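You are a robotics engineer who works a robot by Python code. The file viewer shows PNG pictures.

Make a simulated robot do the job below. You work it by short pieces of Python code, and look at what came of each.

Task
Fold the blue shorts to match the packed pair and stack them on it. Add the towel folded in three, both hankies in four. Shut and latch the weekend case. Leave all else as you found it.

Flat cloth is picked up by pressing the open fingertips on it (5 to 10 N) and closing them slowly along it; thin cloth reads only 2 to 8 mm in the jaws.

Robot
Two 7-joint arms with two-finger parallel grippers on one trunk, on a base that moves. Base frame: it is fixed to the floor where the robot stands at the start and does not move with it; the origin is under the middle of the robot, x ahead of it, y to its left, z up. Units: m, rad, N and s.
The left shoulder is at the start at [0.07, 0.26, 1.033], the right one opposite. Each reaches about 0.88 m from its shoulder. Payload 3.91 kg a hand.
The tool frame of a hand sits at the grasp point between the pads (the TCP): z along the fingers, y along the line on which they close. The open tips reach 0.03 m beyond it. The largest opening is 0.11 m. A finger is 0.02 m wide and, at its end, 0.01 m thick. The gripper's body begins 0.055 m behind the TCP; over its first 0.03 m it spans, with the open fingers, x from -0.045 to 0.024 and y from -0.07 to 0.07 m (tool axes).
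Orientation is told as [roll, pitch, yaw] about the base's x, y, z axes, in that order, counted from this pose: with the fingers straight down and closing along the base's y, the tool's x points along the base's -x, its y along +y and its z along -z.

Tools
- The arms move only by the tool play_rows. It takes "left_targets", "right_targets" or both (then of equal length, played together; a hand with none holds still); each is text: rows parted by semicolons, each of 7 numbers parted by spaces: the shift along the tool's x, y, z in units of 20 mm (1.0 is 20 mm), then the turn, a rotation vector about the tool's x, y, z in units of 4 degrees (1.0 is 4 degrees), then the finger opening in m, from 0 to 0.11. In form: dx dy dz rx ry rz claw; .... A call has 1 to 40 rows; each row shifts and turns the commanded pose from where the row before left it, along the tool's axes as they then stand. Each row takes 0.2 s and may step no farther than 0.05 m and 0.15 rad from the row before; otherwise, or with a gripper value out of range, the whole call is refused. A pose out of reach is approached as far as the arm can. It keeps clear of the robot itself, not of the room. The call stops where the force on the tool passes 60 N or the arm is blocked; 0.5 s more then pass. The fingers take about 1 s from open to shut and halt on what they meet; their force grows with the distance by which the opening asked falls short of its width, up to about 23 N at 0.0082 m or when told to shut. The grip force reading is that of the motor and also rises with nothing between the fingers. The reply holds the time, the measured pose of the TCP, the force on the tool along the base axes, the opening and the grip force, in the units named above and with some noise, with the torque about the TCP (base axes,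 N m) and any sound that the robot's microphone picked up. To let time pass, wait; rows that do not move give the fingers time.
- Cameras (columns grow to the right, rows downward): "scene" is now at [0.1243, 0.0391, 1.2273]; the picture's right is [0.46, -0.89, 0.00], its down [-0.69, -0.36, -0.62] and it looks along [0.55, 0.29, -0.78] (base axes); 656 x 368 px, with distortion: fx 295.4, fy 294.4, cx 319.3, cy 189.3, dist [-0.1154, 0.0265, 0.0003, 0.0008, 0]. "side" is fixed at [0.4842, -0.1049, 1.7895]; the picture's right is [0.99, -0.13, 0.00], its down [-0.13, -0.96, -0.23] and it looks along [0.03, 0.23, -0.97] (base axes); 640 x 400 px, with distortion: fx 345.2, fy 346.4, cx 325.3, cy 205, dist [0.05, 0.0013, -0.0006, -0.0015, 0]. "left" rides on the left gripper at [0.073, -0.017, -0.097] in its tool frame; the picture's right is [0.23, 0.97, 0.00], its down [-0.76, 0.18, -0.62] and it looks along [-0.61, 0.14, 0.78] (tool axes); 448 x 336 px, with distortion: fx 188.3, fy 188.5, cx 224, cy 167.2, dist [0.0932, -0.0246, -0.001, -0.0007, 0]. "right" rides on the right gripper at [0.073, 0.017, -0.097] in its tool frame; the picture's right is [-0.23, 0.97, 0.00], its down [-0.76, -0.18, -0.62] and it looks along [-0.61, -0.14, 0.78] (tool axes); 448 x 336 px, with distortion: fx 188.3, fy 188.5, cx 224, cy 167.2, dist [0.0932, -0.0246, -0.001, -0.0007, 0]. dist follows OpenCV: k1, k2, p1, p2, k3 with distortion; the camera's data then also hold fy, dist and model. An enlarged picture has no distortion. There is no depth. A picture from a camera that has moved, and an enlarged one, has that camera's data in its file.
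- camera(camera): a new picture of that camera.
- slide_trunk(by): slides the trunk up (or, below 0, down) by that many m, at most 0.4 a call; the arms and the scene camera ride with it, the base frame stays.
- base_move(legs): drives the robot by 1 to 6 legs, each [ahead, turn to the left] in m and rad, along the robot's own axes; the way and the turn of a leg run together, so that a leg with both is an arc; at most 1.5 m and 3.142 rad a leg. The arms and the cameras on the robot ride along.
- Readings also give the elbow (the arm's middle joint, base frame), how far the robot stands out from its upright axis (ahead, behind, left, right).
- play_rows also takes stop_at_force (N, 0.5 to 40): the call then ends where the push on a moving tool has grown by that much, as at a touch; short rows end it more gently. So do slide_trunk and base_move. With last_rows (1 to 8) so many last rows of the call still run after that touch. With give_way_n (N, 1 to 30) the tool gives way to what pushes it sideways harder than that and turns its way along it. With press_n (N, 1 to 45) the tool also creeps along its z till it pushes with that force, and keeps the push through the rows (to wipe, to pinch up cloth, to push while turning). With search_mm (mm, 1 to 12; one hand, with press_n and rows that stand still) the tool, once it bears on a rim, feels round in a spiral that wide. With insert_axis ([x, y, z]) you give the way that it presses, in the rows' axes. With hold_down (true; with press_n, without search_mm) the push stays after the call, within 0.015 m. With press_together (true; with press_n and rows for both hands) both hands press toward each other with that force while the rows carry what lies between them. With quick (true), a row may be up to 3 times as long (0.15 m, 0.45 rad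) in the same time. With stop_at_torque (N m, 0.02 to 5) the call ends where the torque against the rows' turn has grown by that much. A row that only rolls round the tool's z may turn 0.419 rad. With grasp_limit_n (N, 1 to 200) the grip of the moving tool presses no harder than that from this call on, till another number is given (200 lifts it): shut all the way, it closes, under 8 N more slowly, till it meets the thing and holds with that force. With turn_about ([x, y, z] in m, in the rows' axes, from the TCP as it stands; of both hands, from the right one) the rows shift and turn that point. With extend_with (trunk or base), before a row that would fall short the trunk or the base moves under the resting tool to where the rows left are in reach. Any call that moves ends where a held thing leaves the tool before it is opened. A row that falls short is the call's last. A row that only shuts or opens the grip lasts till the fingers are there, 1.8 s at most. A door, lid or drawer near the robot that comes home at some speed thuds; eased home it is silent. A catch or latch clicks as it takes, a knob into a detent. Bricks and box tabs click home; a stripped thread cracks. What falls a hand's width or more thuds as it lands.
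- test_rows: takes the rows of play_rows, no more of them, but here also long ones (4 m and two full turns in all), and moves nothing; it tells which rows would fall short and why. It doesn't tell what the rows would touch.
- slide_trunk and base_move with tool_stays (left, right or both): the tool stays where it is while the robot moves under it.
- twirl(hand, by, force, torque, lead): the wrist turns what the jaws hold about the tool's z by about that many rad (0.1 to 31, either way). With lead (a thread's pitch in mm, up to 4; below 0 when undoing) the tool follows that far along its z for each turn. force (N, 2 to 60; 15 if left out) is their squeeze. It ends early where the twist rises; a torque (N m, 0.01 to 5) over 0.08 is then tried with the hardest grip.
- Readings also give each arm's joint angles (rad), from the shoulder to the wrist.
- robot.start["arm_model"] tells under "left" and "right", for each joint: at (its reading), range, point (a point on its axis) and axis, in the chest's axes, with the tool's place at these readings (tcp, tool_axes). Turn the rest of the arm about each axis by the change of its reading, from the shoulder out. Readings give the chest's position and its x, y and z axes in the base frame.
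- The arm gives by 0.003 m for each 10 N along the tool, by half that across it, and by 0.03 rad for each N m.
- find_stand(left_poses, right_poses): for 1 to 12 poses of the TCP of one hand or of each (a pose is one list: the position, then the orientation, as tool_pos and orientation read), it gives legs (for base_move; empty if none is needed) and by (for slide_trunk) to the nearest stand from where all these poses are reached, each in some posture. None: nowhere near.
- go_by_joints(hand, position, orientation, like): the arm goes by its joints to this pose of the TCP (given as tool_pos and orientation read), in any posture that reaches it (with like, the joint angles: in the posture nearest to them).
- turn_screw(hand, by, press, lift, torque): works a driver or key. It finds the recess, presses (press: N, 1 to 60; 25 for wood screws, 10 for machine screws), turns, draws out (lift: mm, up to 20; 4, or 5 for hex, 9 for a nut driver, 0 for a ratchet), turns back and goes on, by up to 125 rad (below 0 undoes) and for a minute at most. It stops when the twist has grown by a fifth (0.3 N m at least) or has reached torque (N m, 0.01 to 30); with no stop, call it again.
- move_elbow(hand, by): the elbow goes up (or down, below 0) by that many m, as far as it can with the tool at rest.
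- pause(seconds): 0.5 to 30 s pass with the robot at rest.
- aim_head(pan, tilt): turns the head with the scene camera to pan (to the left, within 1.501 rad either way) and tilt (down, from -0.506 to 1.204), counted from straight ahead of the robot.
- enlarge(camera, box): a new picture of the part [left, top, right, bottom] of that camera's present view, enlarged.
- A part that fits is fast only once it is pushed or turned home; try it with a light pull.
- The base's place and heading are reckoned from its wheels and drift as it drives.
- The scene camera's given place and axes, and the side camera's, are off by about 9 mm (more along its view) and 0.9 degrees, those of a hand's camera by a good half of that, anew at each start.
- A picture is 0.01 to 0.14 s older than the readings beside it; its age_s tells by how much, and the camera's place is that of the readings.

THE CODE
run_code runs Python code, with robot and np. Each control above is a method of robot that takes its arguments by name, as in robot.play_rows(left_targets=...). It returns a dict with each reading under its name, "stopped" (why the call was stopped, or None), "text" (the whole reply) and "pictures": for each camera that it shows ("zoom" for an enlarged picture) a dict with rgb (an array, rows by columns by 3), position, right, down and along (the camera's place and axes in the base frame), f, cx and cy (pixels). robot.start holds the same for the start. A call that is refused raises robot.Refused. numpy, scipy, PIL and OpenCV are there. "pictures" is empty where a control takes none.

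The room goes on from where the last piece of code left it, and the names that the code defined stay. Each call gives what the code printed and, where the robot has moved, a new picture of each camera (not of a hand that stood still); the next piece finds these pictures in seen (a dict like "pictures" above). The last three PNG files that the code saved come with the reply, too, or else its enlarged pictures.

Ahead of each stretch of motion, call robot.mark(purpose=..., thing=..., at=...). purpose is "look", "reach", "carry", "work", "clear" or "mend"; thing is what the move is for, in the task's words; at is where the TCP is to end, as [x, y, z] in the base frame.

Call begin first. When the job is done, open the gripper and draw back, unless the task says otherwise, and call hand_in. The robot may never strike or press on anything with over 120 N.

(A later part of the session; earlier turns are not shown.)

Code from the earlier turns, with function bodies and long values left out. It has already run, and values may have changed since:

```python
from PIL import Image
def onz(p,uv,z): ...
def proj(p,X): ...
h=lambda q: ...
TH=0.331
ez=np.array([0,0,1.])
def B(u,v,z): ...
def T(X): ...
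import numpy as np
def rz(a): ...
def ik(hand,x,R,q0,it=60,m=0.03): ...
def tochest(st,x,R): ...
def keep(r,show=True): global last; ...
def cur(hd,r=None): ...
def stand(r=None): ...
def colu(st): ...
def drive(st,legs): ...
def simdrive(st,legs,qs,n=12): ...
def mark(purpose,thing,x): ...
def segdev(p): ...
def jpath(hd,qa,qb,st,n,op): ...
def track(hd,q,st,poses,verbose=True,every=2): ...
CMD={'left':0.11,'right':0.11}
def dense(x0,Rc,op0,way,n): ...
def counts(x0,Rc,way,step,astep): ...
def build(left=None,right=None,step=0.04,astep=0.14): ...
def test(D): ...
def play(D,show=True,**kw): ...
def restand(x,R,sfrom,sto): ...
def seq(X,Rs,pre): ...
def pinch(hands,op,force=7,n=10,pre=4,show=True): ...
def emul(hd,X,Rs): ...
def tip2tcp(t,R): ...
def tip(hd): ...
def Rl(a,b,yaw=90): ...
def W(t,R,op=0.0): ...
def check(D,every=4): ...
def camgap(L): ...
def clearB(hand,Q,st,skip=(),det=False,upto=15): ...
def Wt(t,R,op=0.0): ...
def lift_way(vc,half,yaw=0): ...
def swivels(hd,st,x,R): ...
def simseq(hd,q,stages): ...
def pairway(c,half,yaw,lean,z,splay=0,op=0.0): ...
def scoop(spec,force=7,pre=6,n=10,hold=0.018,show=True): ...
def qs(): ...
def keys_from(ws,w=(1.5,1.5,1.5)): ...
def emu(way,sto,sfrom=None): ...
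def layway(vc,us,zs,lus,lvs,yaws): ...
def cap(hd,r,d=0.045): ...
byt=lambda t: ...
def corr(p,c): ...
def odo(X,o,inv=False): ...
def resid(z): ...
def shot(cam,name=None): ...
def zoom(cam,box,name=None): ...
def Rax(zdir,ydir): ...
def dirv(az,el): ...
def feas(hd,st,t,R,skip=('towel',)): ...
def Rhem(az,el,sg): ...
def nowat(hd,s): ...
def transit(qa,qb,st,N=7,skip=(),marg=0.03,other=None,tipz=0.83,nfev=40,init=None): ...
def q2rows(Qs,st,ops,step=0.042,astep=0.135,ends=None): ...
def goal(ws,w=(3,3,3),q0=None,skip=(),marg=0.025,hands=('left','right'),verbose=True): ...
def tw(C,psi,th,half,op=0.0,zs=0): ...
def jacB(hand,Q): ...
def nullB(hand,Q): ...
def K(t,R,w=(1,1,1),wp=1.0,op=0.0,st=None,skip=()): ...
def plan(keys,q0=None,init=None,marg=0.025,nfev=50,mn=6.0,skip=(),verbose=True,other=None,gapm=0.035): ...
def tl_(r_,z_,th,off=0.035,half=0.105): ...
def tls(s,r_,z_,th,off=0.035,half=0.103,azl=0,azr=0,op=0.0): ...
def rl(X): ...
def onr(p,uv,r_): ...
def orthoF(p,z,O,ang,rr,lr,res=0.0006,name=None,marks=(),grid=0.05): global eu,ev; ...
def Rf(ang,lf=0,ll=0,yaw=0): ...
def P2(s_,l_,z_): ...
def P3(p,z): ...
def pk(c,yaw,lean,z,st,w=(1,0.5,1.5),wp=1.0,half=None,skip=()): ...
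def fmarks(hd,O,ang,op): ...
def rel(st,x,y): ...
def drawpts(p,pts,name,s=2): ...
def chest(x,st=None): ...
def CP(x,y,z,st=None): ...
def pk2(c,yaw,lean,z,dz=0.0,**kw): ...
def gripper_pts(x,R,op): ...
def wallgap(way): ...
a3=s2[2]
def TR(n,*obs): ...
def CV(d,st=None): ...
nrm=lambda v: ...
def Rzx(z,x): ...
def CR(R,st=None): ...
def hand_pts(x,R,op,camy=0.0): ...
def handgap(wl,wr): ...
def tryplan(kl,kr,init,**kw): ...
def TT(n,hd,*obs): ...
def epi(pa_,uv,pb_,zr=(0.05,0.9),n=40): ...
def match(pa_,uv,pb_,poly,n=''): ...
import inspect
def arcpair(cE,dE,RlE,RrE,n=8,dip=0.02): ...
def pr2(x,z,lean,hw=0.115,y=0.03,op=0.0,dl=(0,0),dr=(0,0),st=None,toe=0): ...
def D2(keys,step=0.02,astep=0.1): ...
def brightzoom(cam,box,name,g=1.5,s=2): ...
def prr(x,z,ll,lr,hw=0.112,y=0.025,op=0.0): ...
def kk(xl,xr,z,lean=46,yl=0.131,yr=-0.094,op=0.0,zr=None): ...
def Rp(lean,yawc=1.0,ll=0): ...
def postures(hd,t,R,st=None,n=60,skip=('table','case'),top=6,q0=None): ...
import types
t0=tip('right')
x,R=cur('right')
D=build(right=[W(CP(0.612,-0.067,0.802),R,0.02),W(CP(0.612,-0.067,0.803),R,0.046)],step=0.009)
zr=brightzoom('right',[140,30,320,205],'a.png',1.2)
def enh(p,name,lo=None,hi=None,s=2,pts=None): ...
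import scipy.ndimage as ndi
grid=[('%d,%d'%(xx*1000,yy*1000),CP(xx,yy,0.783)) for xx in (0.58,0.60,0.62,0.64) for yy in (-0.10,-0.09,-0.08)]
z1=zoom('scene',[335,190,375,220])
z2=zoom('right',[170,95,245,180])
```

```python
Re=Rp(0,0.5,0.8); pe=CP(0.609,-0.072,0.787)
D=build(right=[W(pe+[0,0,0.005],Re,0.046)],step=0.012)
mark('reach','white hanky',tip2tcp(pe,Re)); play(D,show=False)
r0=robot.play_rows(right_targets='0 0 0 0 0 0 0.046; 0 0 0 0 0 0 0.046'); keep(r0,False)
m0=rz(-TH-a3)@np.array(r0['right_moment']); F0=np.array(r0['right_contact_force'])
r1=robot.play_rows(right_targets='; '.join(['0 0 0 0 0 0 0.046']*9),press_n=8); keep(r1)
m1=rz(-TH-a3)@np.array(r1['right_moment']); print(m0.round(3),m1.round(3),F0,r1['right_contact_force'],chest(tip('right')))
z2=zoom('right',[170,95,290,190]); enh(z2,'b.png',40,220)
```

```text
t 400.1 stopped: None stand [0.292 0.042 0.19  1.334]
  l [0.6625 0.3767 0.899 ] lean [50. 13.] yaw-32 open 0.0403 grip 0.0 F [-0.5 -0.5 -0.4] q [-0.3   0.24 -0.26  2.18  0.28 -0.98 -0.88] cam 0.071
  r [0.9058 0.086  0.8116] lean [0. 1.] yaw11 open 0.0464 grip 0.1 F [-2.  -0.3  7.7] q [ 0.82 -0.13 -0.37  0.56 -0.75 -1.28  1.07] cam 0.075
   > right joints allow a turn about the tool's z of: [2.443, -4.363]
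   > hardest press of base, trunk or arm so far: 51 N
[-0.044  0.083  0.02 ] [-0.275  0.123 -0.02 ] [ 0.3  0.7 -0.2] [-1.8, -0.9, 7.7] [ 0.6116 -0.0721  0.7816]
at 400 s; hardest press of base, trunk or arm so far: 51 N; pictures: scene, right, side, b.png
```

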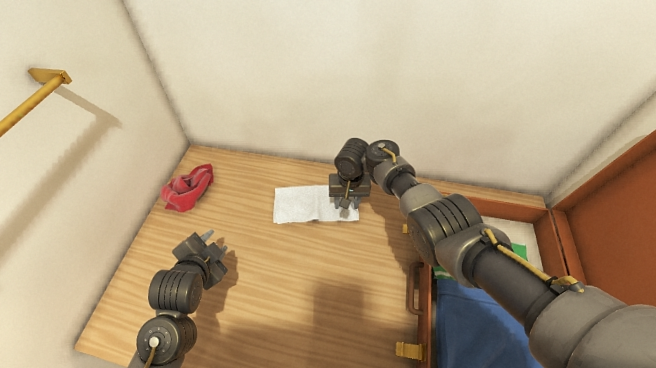

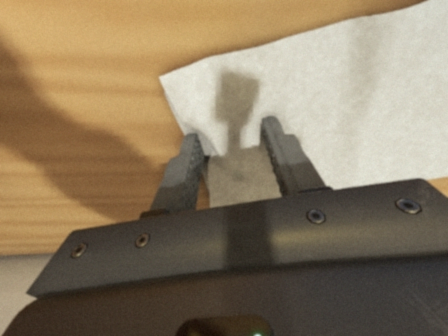

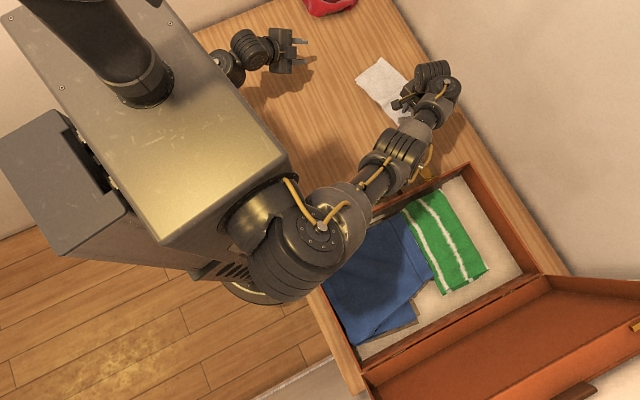

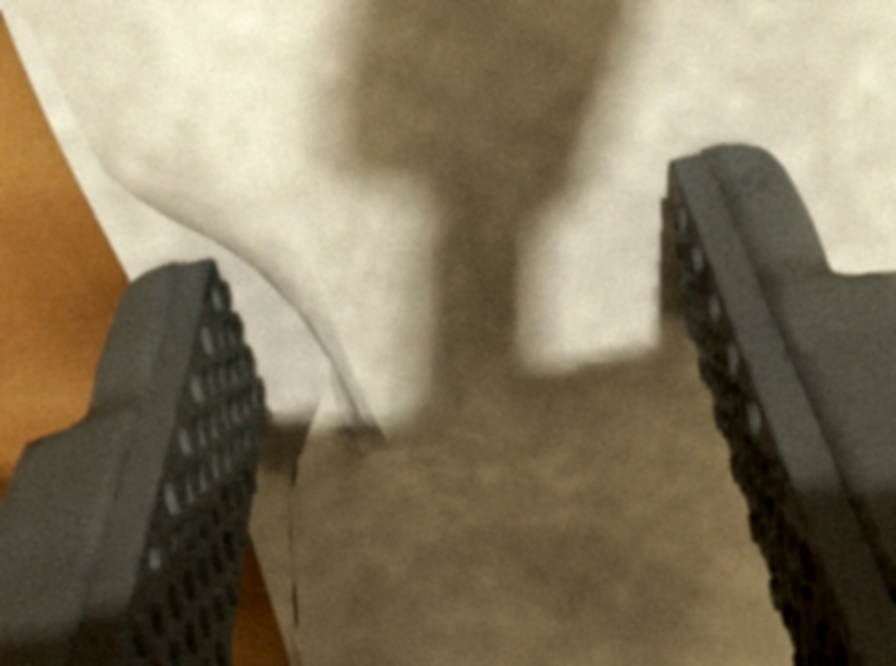

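```python
def loadsplit(r,hd='right'):
    a=-TH-stand()[2]; m=rz(a)@np.array(r[hd+'_moment'])-m0; F=rz(a)@(np.array(r[hd+'_contact_force'])-F0)
    ry=(m[0]-0.03*F[1])/F[2]; print('F',F.round(2),'m',m.round(3),'ry %.4f'%ry); return ry
loadsplit(r1)
x,R=cur('right'); 
# tool x points to the robot: a positive turn about it lowers the left (inner) finger
rx=0.9/4
r1=robot.play_rows(right_targets='0 0 0 %.4f 0 0 0.046; '%rx+'; '.join(['0 0 0 0 0 0 0.046']*4),press_n=8); keep(r1); loadsplit(r1)
print(R[:,1],cur('right')[1][:,1])
```

```text
F [-2.62 -0.34  7.9 ] m [-0.231  0.04  -0.04 ] ry -0.0279
t 401.3 stopped: None stand [0.292 0.042 0.19  1.334]
  l [0.6627 0.3766 0.8991] lean [50. 13.] yaw-32 open 0.0403 grip 0.1 F [-0.4 -0.5 -0.4] q [-0.3   0.24 -0.26  2.18  0.28 -0.98 -0.88] cam 0.071
  r [0.9056 0.0863 0.8115] lean [0. 0.] yaw11 open 0.0462 grip 0.0 F [-1.  -0.9  8. ] q [ 0.82 -0.13 -0.38  0.56 -0.74 -1.29  1.07] cam 0.075
   > right joints allow a turn about the tool's z of: [2.443, -4.363]
   > hardest press of base, trunk or arm so far: 51 N
F [-1.73 -1.2   8.2 ] m [0.077 0.014 0.02 ] ry 0.0138
[-0.1987  0.98    0.009 ] [-0.1987  0.9801  0.004 ]
at 401 s; hardest press of base, trunk or arm so far: 51 N; pictures: scene, side
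```

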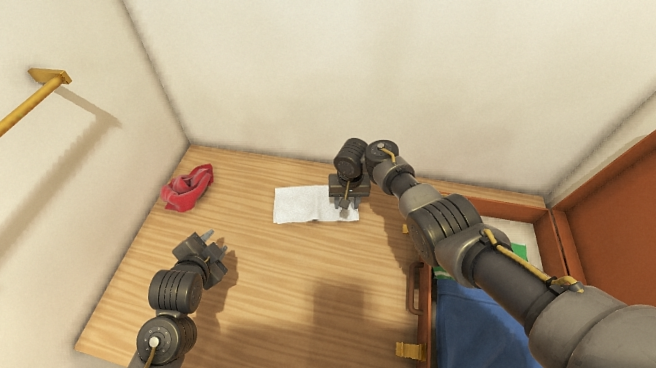

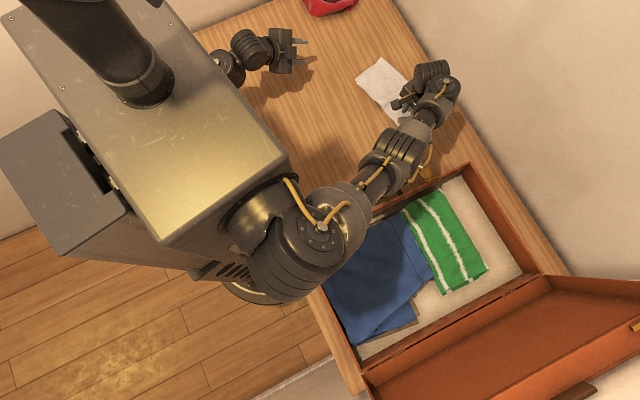

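```python
def rowtxt(rows): return '; '.join(' '.join('%.5f'%a for a in r) for r in rows)
rows=[[0,0,0,-0.33/4,0,0,0.046]]
o=0.046
for i in range(5):
    o-=0.004; rows.append([0,0.002/0.02,0,0,0,0,o])
rows+=[[0,0,0,0,0,0,o]]*1
mark('work','white hanky',cur('right')[0])
r1=robot.play_rows(right_targets=rowtxt(rows),press_n=8); CMD['right']=o; keep(r1); loadsplit(r1); print(chest(tip('right')))
z2=zoom('right',[165,80,295,195]); enh(z2,'b.png',40,230)
z1=zoom('scene',[320,185,375,228]); enh(z1,'a.png',60,240)
```

```text
t 402.9 stopped: None stand [0.292 0.041 0.19  1.334]
  l [0.6628 0.3764 0.8992] lean [50. 13.] yaw-32 open 0.0403 grip 0.0 F [-0.4 -0.6 -0.5] q [-0.3   0.24 -0.26  2.18  0.28 -0.98 -0.88] cam 0.071
  r [0.9046 0.095  0.8115] lean [0. 0.] yaw12 open 0.0253 grip 0.1 F [ 0.  -2.4  8.5] q [ 0.83 -0.14 -0.39  0.53 -0.72 -1.27  1.05] cam 0.075
   > right joints allow a turn about the tool's z of: [2.269, -4.189]
   > hardest press of base, trunk or arm so far: 51 N
F [-1.06 -2.85  8.7 ] m [ 0.033 -0.042  0.01 ] ry 0.0137
[ 0.6118 -0.0627  0.7815]
at 403 s; hardest press of base, trunk or arm so far: 51 N; pictures: scene, right, side, b.png, a.png
```

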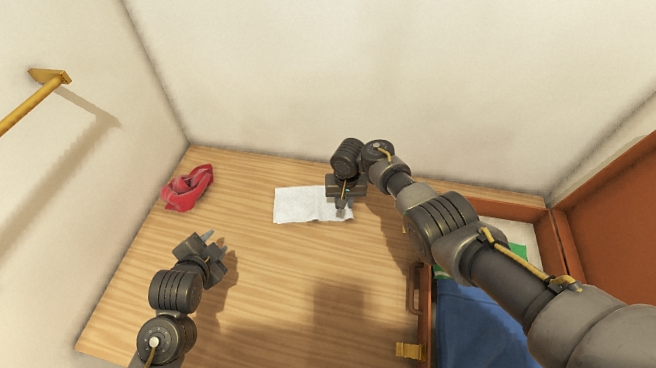

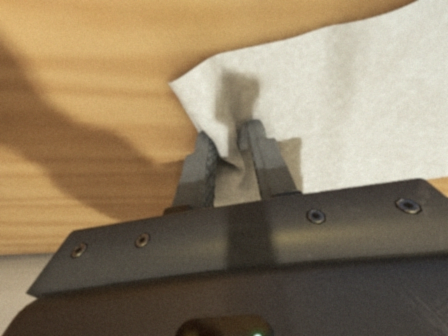

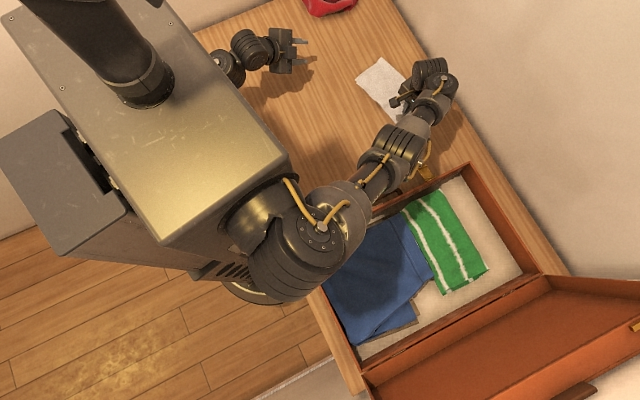

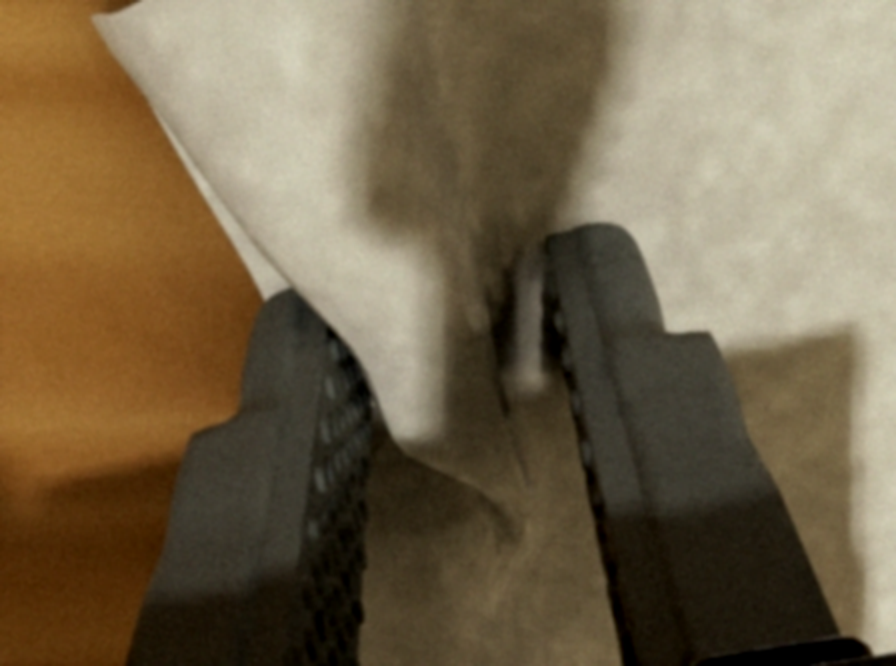

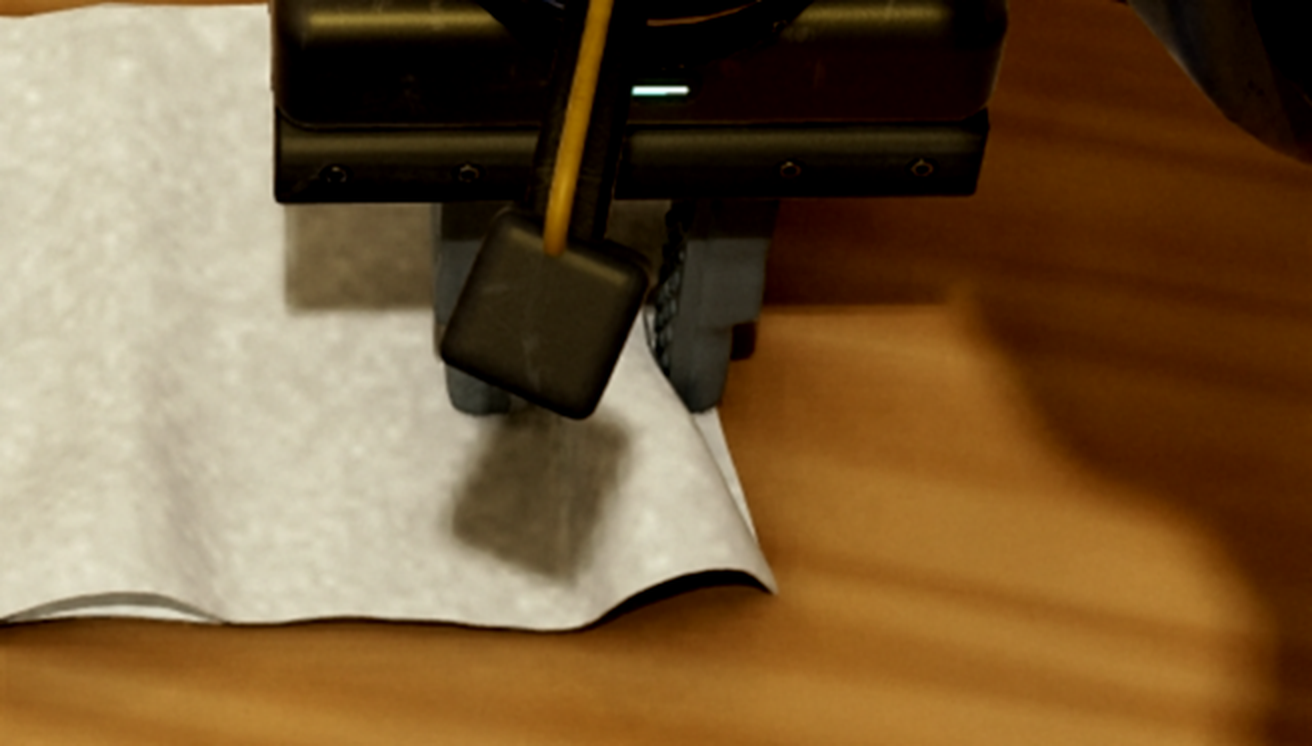

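```python
rows=[]
o=0.026
for i in range(3):
    o-=0.004; rows.append([0,0.002/0.02,0,-0.15/4,0,0,o])
rows+=[[0,0,0,0,0,0,0.007]]+[[0,0,0,0,0,0,0.0]]*3
r1=robot.play_rows(right_targets=rowtxt(rows),press_n=7); CMD['right']=0.0; keep(r1); loadsplit(r1); print(chest(tip('right')))
z2=zoom('right',[165,70,295,195]); enh(z2,'b.png',40,230)
z1=zoom('scene',[320,185,375,228]); enh(z1,'a.png',60,240)
```

```text
t 404.9 stopped: None stand [0.292 0.042 0.19  1.334]
  l [0.6628 0.3766 0.8992] lean [50. 13.] yaw-32 open 0.0403 grip 0.1 F [-0.4 -0.5 -0.4] q [-0.3   0.24 -0.26  2.18  0.28 -0.98 -0.88] cam 0.071
  r [0.9035 0.1017 0.8115] lean [0. 1.] yaw11 open 0.0114 grip 20.0 F [ 0.4 -0.7  8.2] q [ 0.83 -0.16 -0.39  0.51 -0.7  -1.26  1.04] cam 0.075
   > right joints allow a turn about the tool's z of: [2.094, -4.189]
   > hardest press of base, trunk or arm so far: 51 N
F [-0.34 -1.19  8.4 ] m [-0.042 -0.033 -0.01 ] ry -0.0008
[ 0.6119 -0.0561  0.7815]
at 405 s; hardest press of base, trunk or arm so far: 51 N; pictures: scene, right, side, b.png, a.png
```

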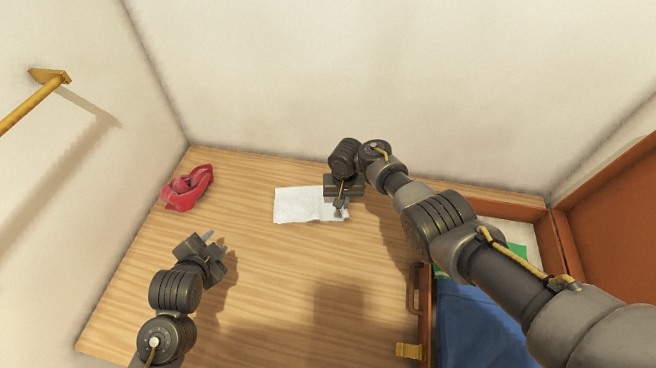

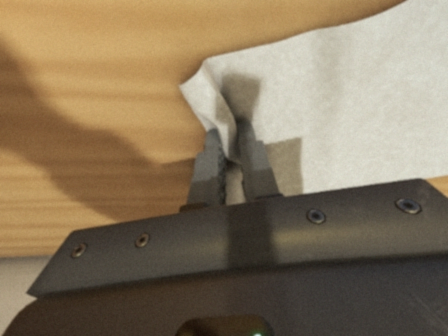

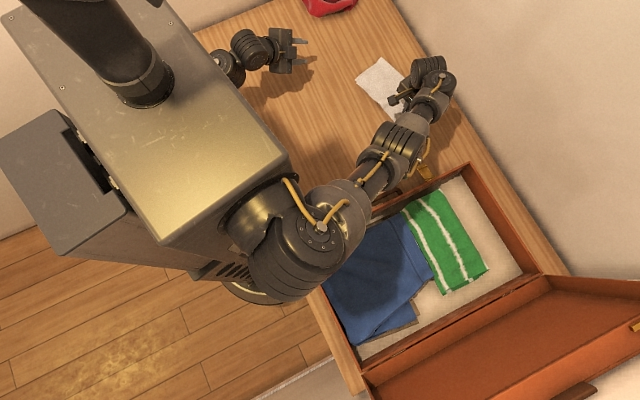

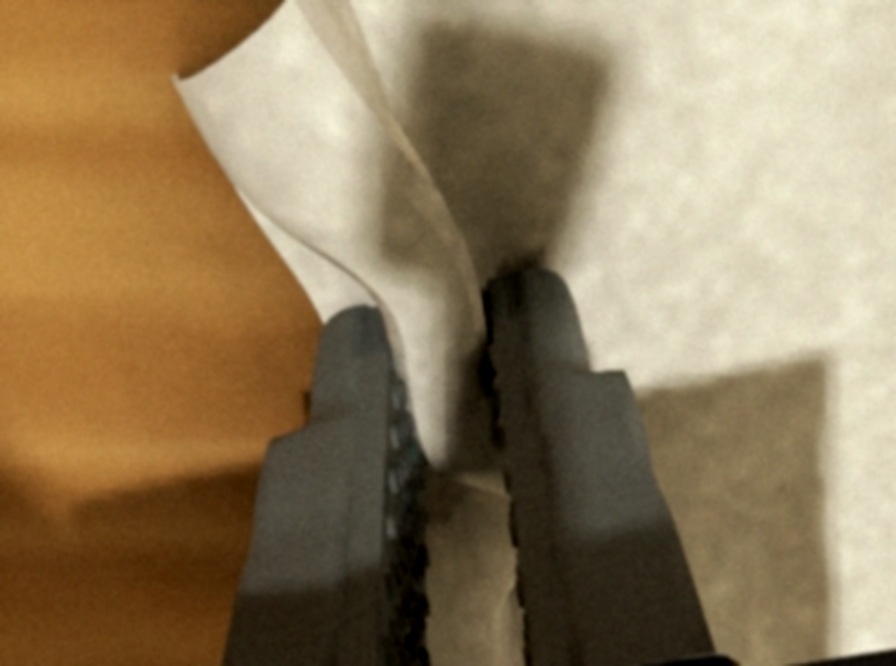

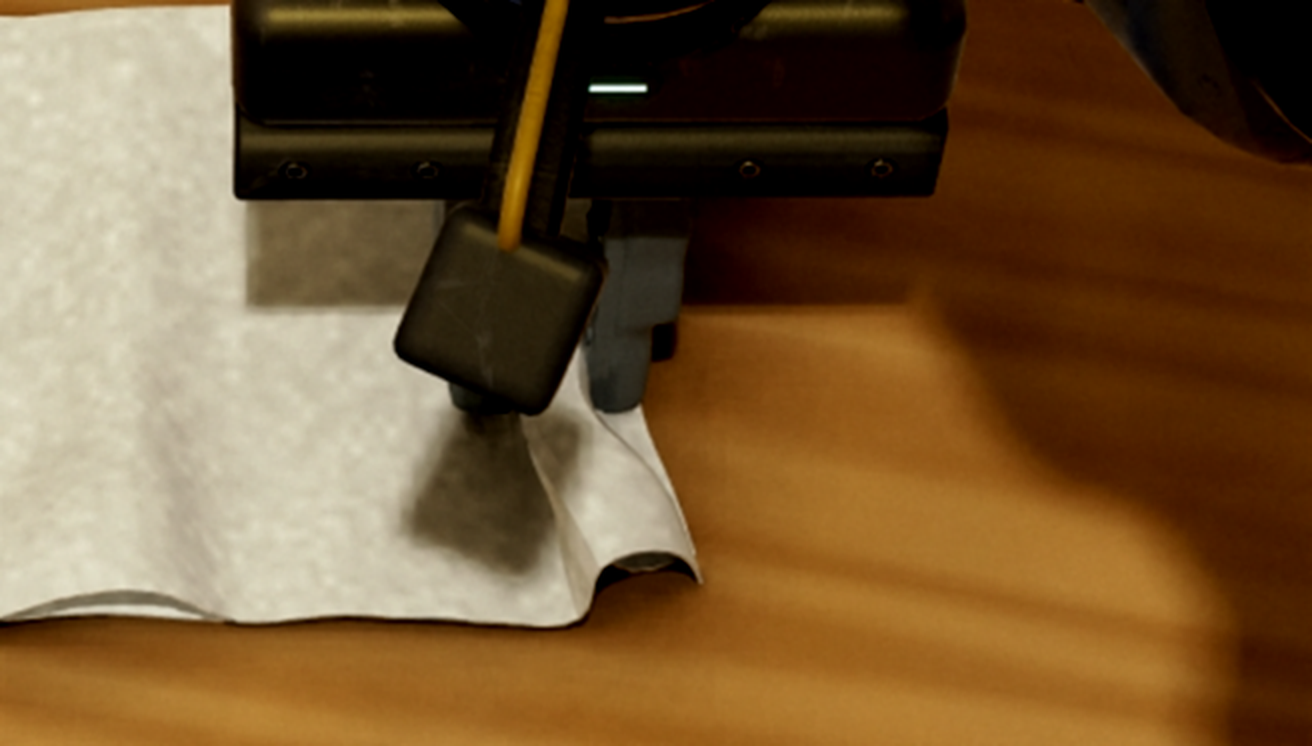

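```python
rows=[[0,0,0,0,0,0,0.015],[0,0,0,0,0,0,0.0],[0,0,0,0,0,0,0.0]]
r1=robot.play_rows(right_targets=rowtxt(rows),press_n=4); CMD['right']=0.0; keep(r1); loadsplit(r1); print(chest(tip('right')))
z2=zoom('right',[165,70,295,195]); enh(z2,'b.png',40,230)
```

```text
t 406.7 stopped: None stand [0.293 0.042 0.19  1.334]
  l [0.6631 0.3769 0.8989] lean [50. 13.] yaw-32 open 0.0403 grip 0.2 F [-0.4 -0.6 -0.5] q [-0.3   0.24 -0.26  2.18  0.28 -0.98 -0.88] cam 0.071
  r [0.9032 0.1019 0.8116] lean [0. 1.] yaw11 open 0.0118 grip 23.0 F [0.3 1.4 3.7] q [ 0.83 -0.16 -0.39  0.52 -0.7  -1.27  1.05] cam 0.075
   > right joints allow a turn about the tool's z of: [2.094, -4.189]
   > hardest press of base, trunk or arm so far: 51 N
F [-0.09  0.86  3.9 ] m [ 0.02  -0.046 -0.01 ] ry -0.0015
[ 0.6112 -0.0558  0.7816]
at 407 s; hardest press of base, trunk or arm so far: 51 N; pictures: scene, side, b.png
```

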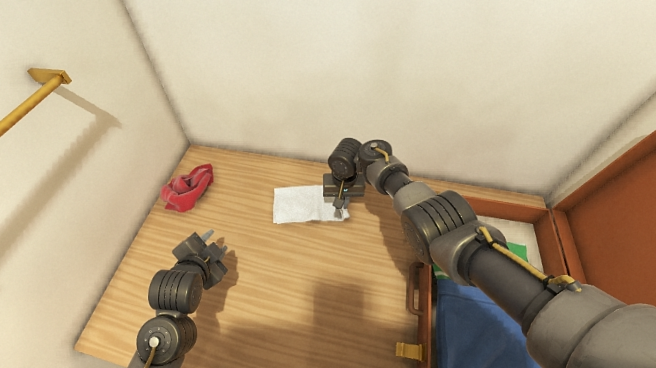

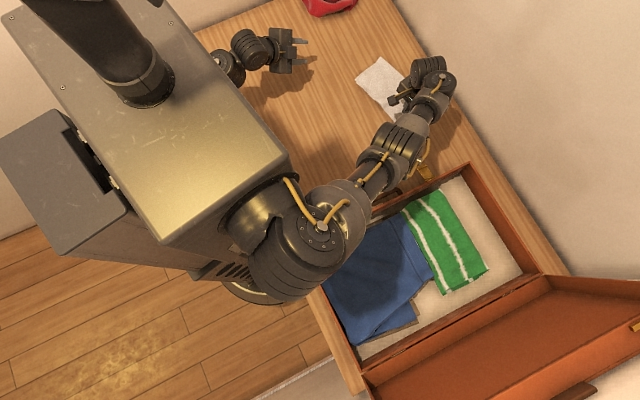

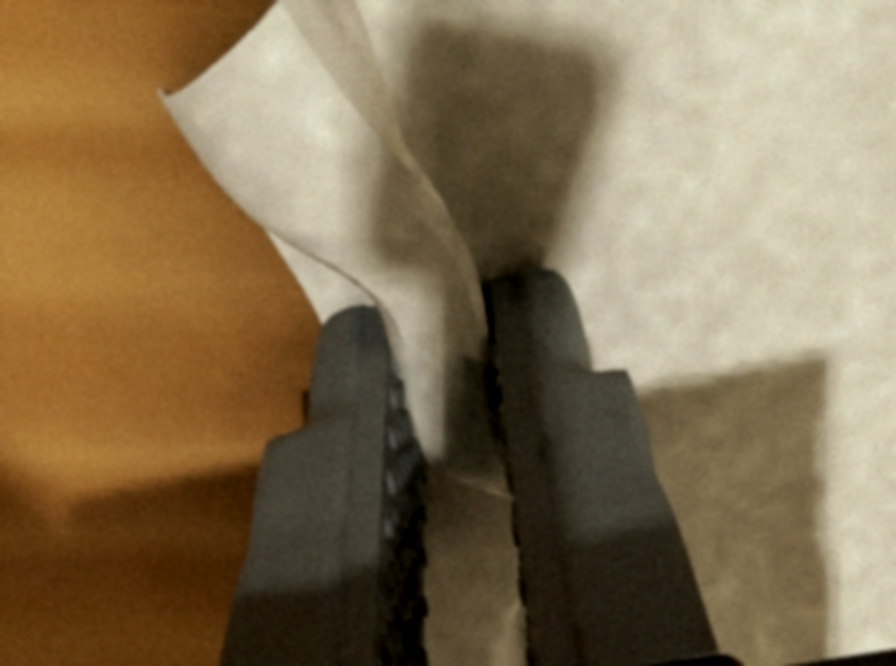

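```python
x,R=cur('right'); t0=tip('right')
D=build(right=[W(t0+ez*0.04+R[:,1]*0.008,R,0.0)],step=0.008)
mark('carry','white hanky',D['right'][-1][0]); play(D)
zr=brightzoom('right',[130,20,320,205],'a.png',1.2)
zs=brightzoom('scene',[260,165,390,240],'c.png',1.1)
zd=brightzoom('side',[345,50,455,145],'b.png',1.1)
```

```text
t 408.4 stopped: None stand [0.293 0.042 0.19  1.334]
  l [0.6634 0.3767 0.8988] lean [50. 13.] yaw-32 open 0.0403 grip 0.1 F [-0.3 -0.4 -0.4] q [-0.3   0.24 -0.26  2.18  0.28 -0.98 -0.88] cam 0.071
  r [0.9006 0.1087 0.8495] lean [-0.  1.] yaw11 open 0.0117 grip 22.7 F [ 0.4  0.5 -0.4] q [ 0.81 -0.17 -0.28  0.67 -0.85 -1.44  1.16] cam 0.071
   > right joints allow a turn about the tool's z of: [2.443, -4.712]
   > hardest press of base, trunk or arm so far: 51 N
at 408 s; hardest press of base, trunk or arm so far: 51 N; pictures: scene, right, side, a.png, c.png, b.png
```

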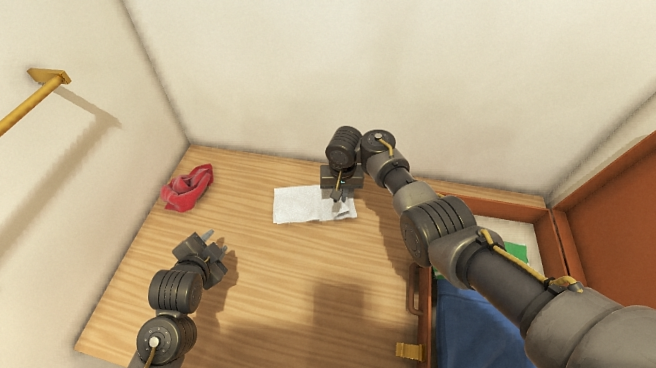

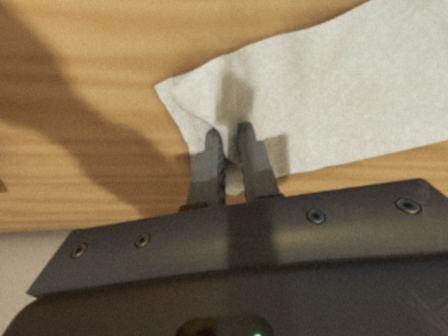

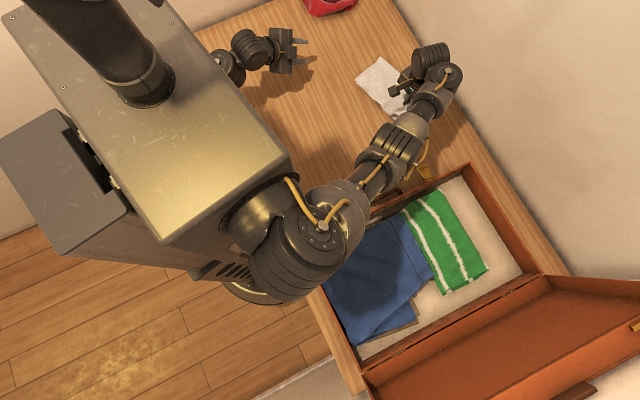

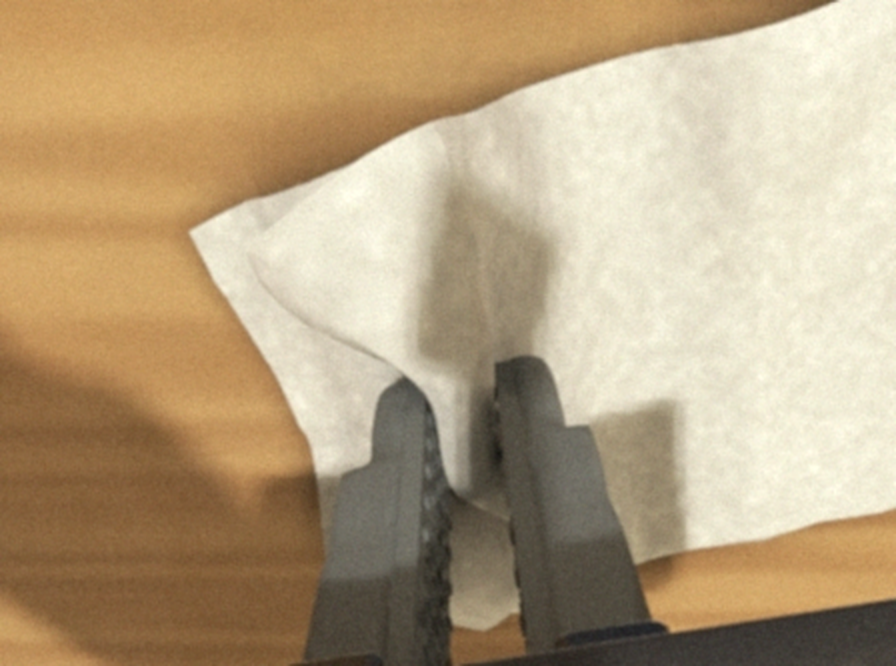

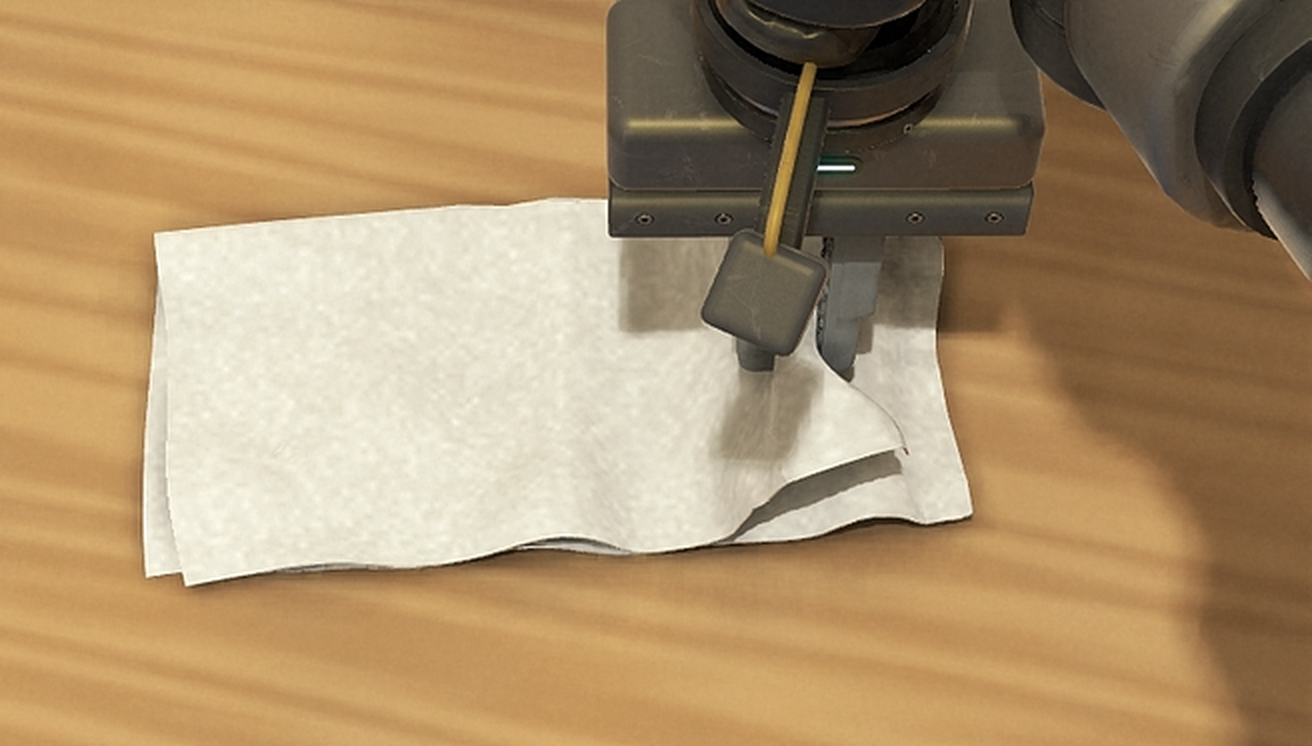

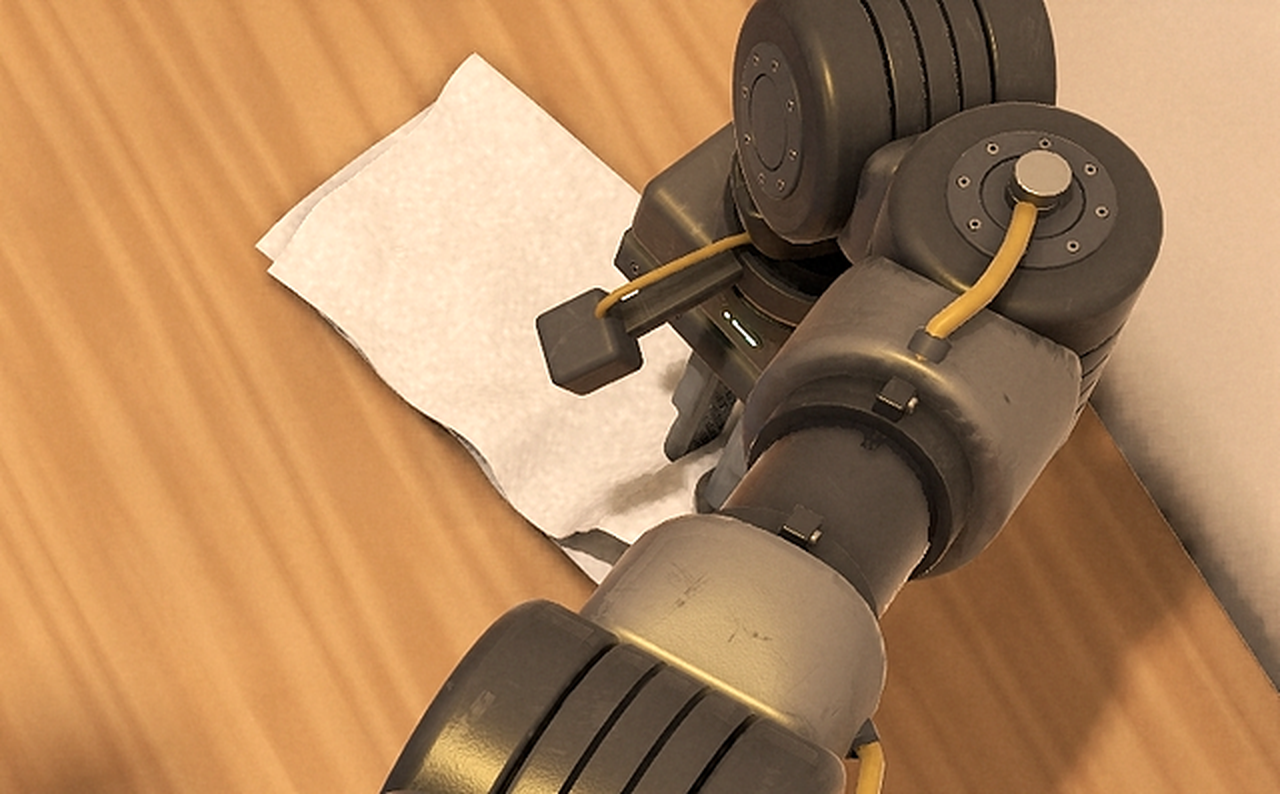

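```python
for u in [(190,233),(310,440),(322,540)]: print(u,chest(T(onz(zr,h(u),0.784))).round(3))
Re=Rp(0,0.5,0.3)
D=build(right=[W(CP(0.612,-0.062,0.795),Re,0.0),W(CP(0.612,-0.064,0.784),Re,0.0)],step=0.01)
mark('mend','white hanky',D['right'][-1][0]); play(D,show=False)
rows=[]; o=0.012
for i in range(7):
    o+=0.005; rows.append([0,-0.0025/0.02,0,0,0,0,o])
r1=robot.play_rows(right_targets=rowtxt(rows),press_n=2); CMD['right']=o; keep(r1)
zr=brightzoom('right',[130,20,320,205],'a.png',1.2)
zs=brightzoom('scene',[260,165,390,240],'c.png',1.1)
```

```text
(190, 233) [ 0.569 -0.103  0.784]
(310, 440) [ 0.626 -0.095  0.784]
(322, 540) [ 0.661 -0.103  0.784]
t 411.8 stopped: None stand [0.293 0.042 0.19  1.334]
  l [0.6634 0.3769 0.8987] lean [49. 13.] yaw-32 open 0.0403 grip 0.0 F [-0.4 -0.5 -0.6] q [-0.3   0.24 -0.26  2.18  0.28 -0.98 -0.88] cam 0.071
  r [0.9097 0.0777 0.8139] lean [0. 0.] yaw11 open 0.0467 grip 0.1 F [ 0.2  0.3 -0.1] q [ 0.81 -0.12 -0.35  0.58 -0.76 -1.31  1.06] cam 0.073
   > right joints allow a turn about the tool's z of: [2.618, -4.363]
   > hardest press of base, trunk or arm so far: 51 N
at 412 s; hardest press of base, trunk or arm so far: 51 N; pictures: scene, right, side, a.png, c.png
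```

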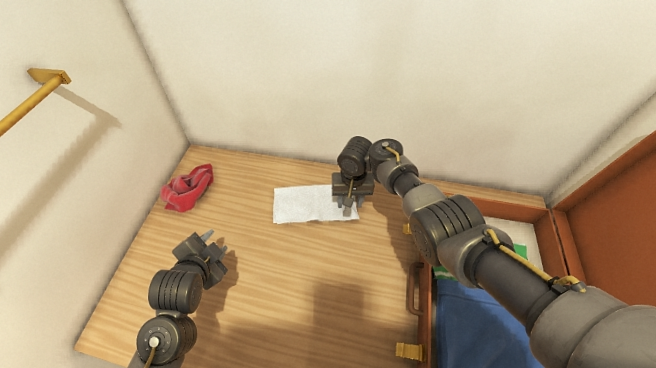

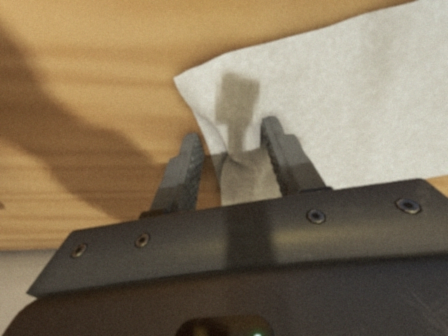

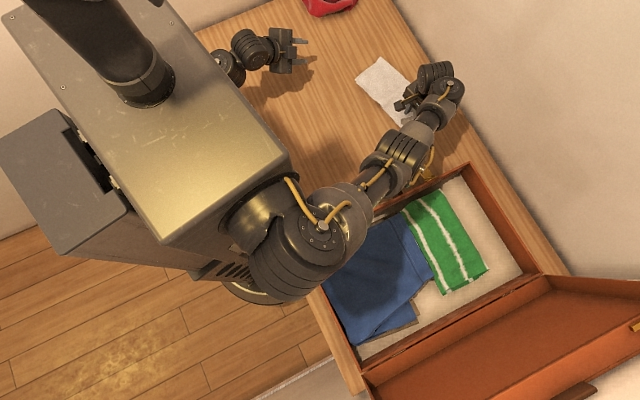

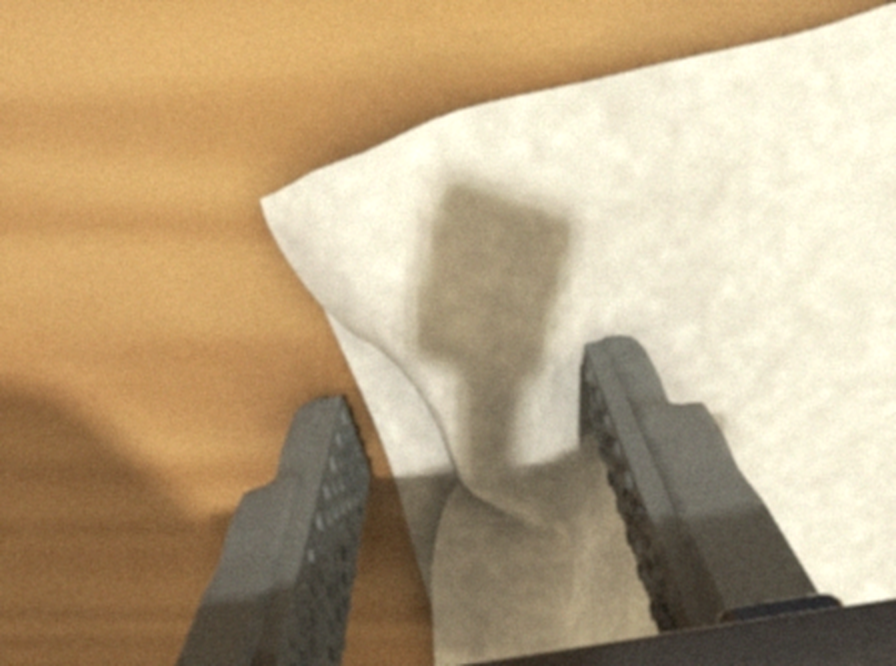

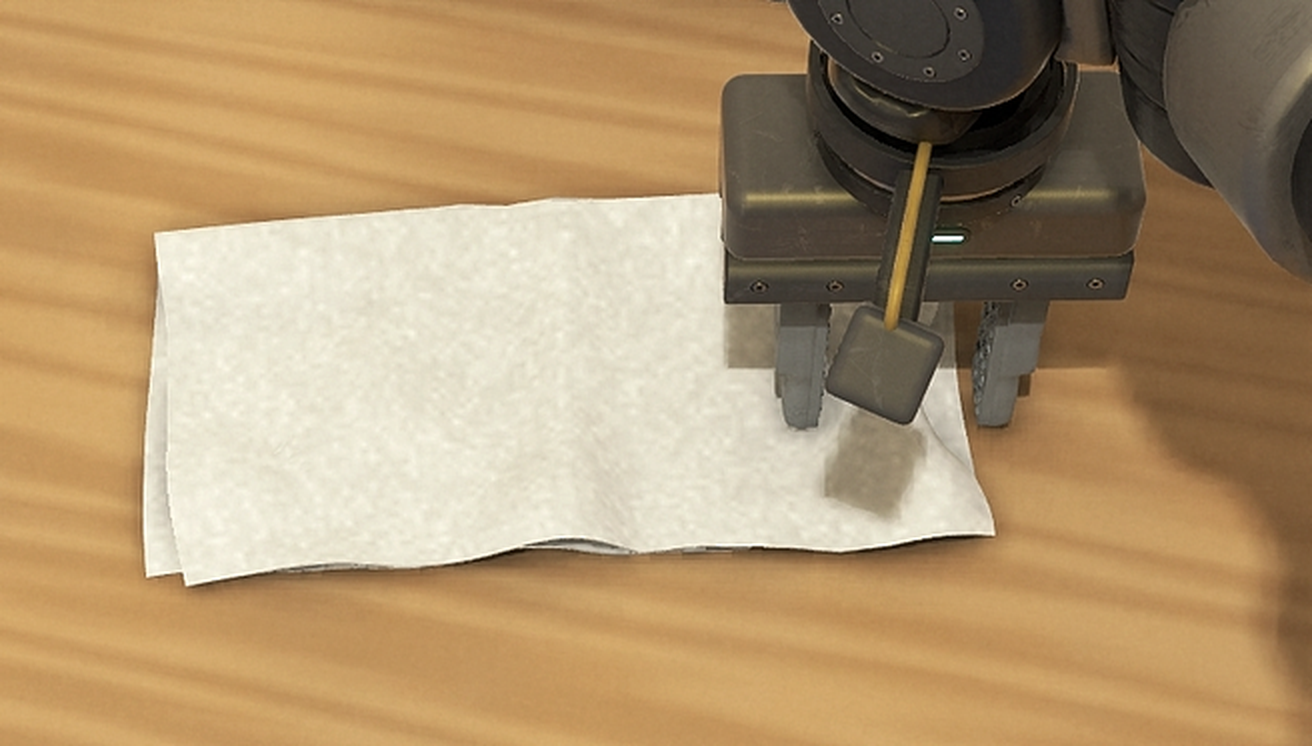

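```python
Tz=lambda p,u,z=0.785: T(onz(p,h(u),z))
fL=Tz(zs,(156,234),0.79); fM=Tz(zs,(718,195),0.79); oL=Tz(zs,(186,586)); oR=Tz(zs,(994,535))
pr=shot('right'); print(fL.round(3),fM.round(3),oL.round(3),oR.round(3), 'fold az',np.degrees(np.arctan2(*(fL-fM)[1::-1])))
fd=nrm((fL-fM)*[1,1,0]); fn=np.array([fd[1],-fd[0],0]); print(fd,fn)
fR=fL-fd*0.249; print('fR',fR.round(3))
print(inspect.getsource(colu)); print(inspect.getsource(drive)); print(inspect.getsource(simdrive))
sa=np.arctan2(fn[1],fn[0])
pin=fR+fd*0.028-fn*0.022; pin[2]=0.783
for hdg,cz in [(0.0,1.334),(-0.08,1.334),(-0.15,1.334),(-0.08,1.28)]:
    st=np.array([0.293,0.042,hdg,cz]); print('--',hdg,cz,'colu',colu(st))
    for yaw in (90,-90):
        print(' L pinch yaw',yaw); postures('left',pin,Rf(sa,0,-20,yaw),st,n=25,top=2)
```

```text
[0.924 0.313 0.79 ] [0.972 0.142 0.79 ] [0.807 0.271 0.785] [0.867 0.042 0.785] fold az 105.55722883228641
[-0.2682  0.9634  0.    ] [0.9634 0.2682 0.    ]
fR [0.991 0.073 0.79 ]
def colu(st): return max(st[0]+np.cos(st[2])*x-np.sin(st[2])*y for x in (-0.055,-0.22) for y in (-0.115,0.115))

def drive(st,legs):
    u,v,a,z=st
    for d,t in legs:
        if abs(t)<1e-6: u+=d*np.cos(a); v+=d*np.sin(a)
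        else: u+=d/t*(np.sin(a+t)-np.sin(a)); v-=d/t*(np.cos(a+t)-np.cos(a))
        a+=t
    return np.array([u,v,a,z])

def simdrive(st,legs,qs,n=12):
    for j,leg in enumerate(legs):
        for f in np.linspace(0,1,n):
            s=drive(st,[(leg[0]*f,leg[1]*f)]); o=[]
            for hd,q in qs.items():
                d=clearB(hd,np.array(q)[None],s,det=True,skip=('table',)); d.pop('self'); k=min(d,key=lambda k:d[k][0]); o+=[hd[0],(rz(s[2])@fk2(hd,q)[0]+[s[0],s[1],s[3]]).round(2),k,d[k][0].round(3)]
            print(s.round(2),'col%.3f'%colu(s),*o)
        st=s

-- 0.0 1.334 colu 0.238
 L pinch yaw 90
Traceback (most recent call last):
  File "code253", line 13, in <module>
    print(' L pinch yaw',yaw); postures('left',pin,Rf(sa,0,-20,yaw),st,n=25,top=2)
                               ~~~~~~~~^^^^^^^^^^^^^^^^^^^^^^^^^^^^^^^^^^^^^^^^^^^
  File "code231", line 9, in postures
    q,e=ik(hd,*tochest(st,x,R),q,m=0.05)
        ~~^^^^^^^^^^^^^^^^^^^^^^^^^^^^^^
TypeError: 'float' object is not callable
at 412 s; hardest press of base, trunk or arm so far: 51 N; pictures: none, as the robot has not moved
```

```python
def refs(f):
    def names(c):
        s=set(c.co_names)
        for k in c.co_consts:
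            if isinstance(k,types.CodeType): s|=names(k)
        return s
    return {g:type(globals()[g]).__name__ for g in names(f.__code__) if g in globals()}
print(type(ik), ik if not callable(ik) else refs(ik)); print(type(tochest))
for n,f in list(globals().items()):
    if isinstance(f,types.FunctionType):
        bad={g:t for g,t in refs(f).items() if t in('float','float64','int','tuple')}
        if bad: print(n,bad)
```

```text
<class 'function'> {'fk2': 'function', 'np': 'module', 'r_': 'dict', 'LO': 'ndarray', 'T': 'function', 'HI': 'ndarray', 'rlog': 'function'}
<class 'function'>
ray {'c_': 'tuple'}
fk2 {'rx': 'float'}
ori {'TH': 'float'}
Rp {'d2r': 'float', 'a3': 'float64'}
allik {'c_': 'tuple'}
arc {'c_': 'tuple'}
cur {'TH': 'float'}
stand {'TH': 'float'}
roof {'c_': 'tuple'}
seq {'legB': 'tuple'}
emul {'legB': 'tuple'}
Rl {'d2r': 'float'}
pairway {'d2r': 'float'}
layway {'hf': 'float'}
Rax {'c_': 'tuple'}
dirv {'d2r': 'float'}
tw {'rx': 'float', 'd2r': 'float'}
tl_ {'psi': 'float64'}
plan {'SELF': 'float'}
kk {'a3': 'float64'}
tls {'d2r': 'float'}
orthoF {'TH': 'float'}
Rf {'d2r': 'float'}
pk {'hfT': 'float64'}
Rzx {'c_': 'tuple'}
loadsplit {'TH': 'float'}
at 412 s; hardest press of base, trunk or arm so far: 51 N; pictures: none, as the robot has not moved
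```

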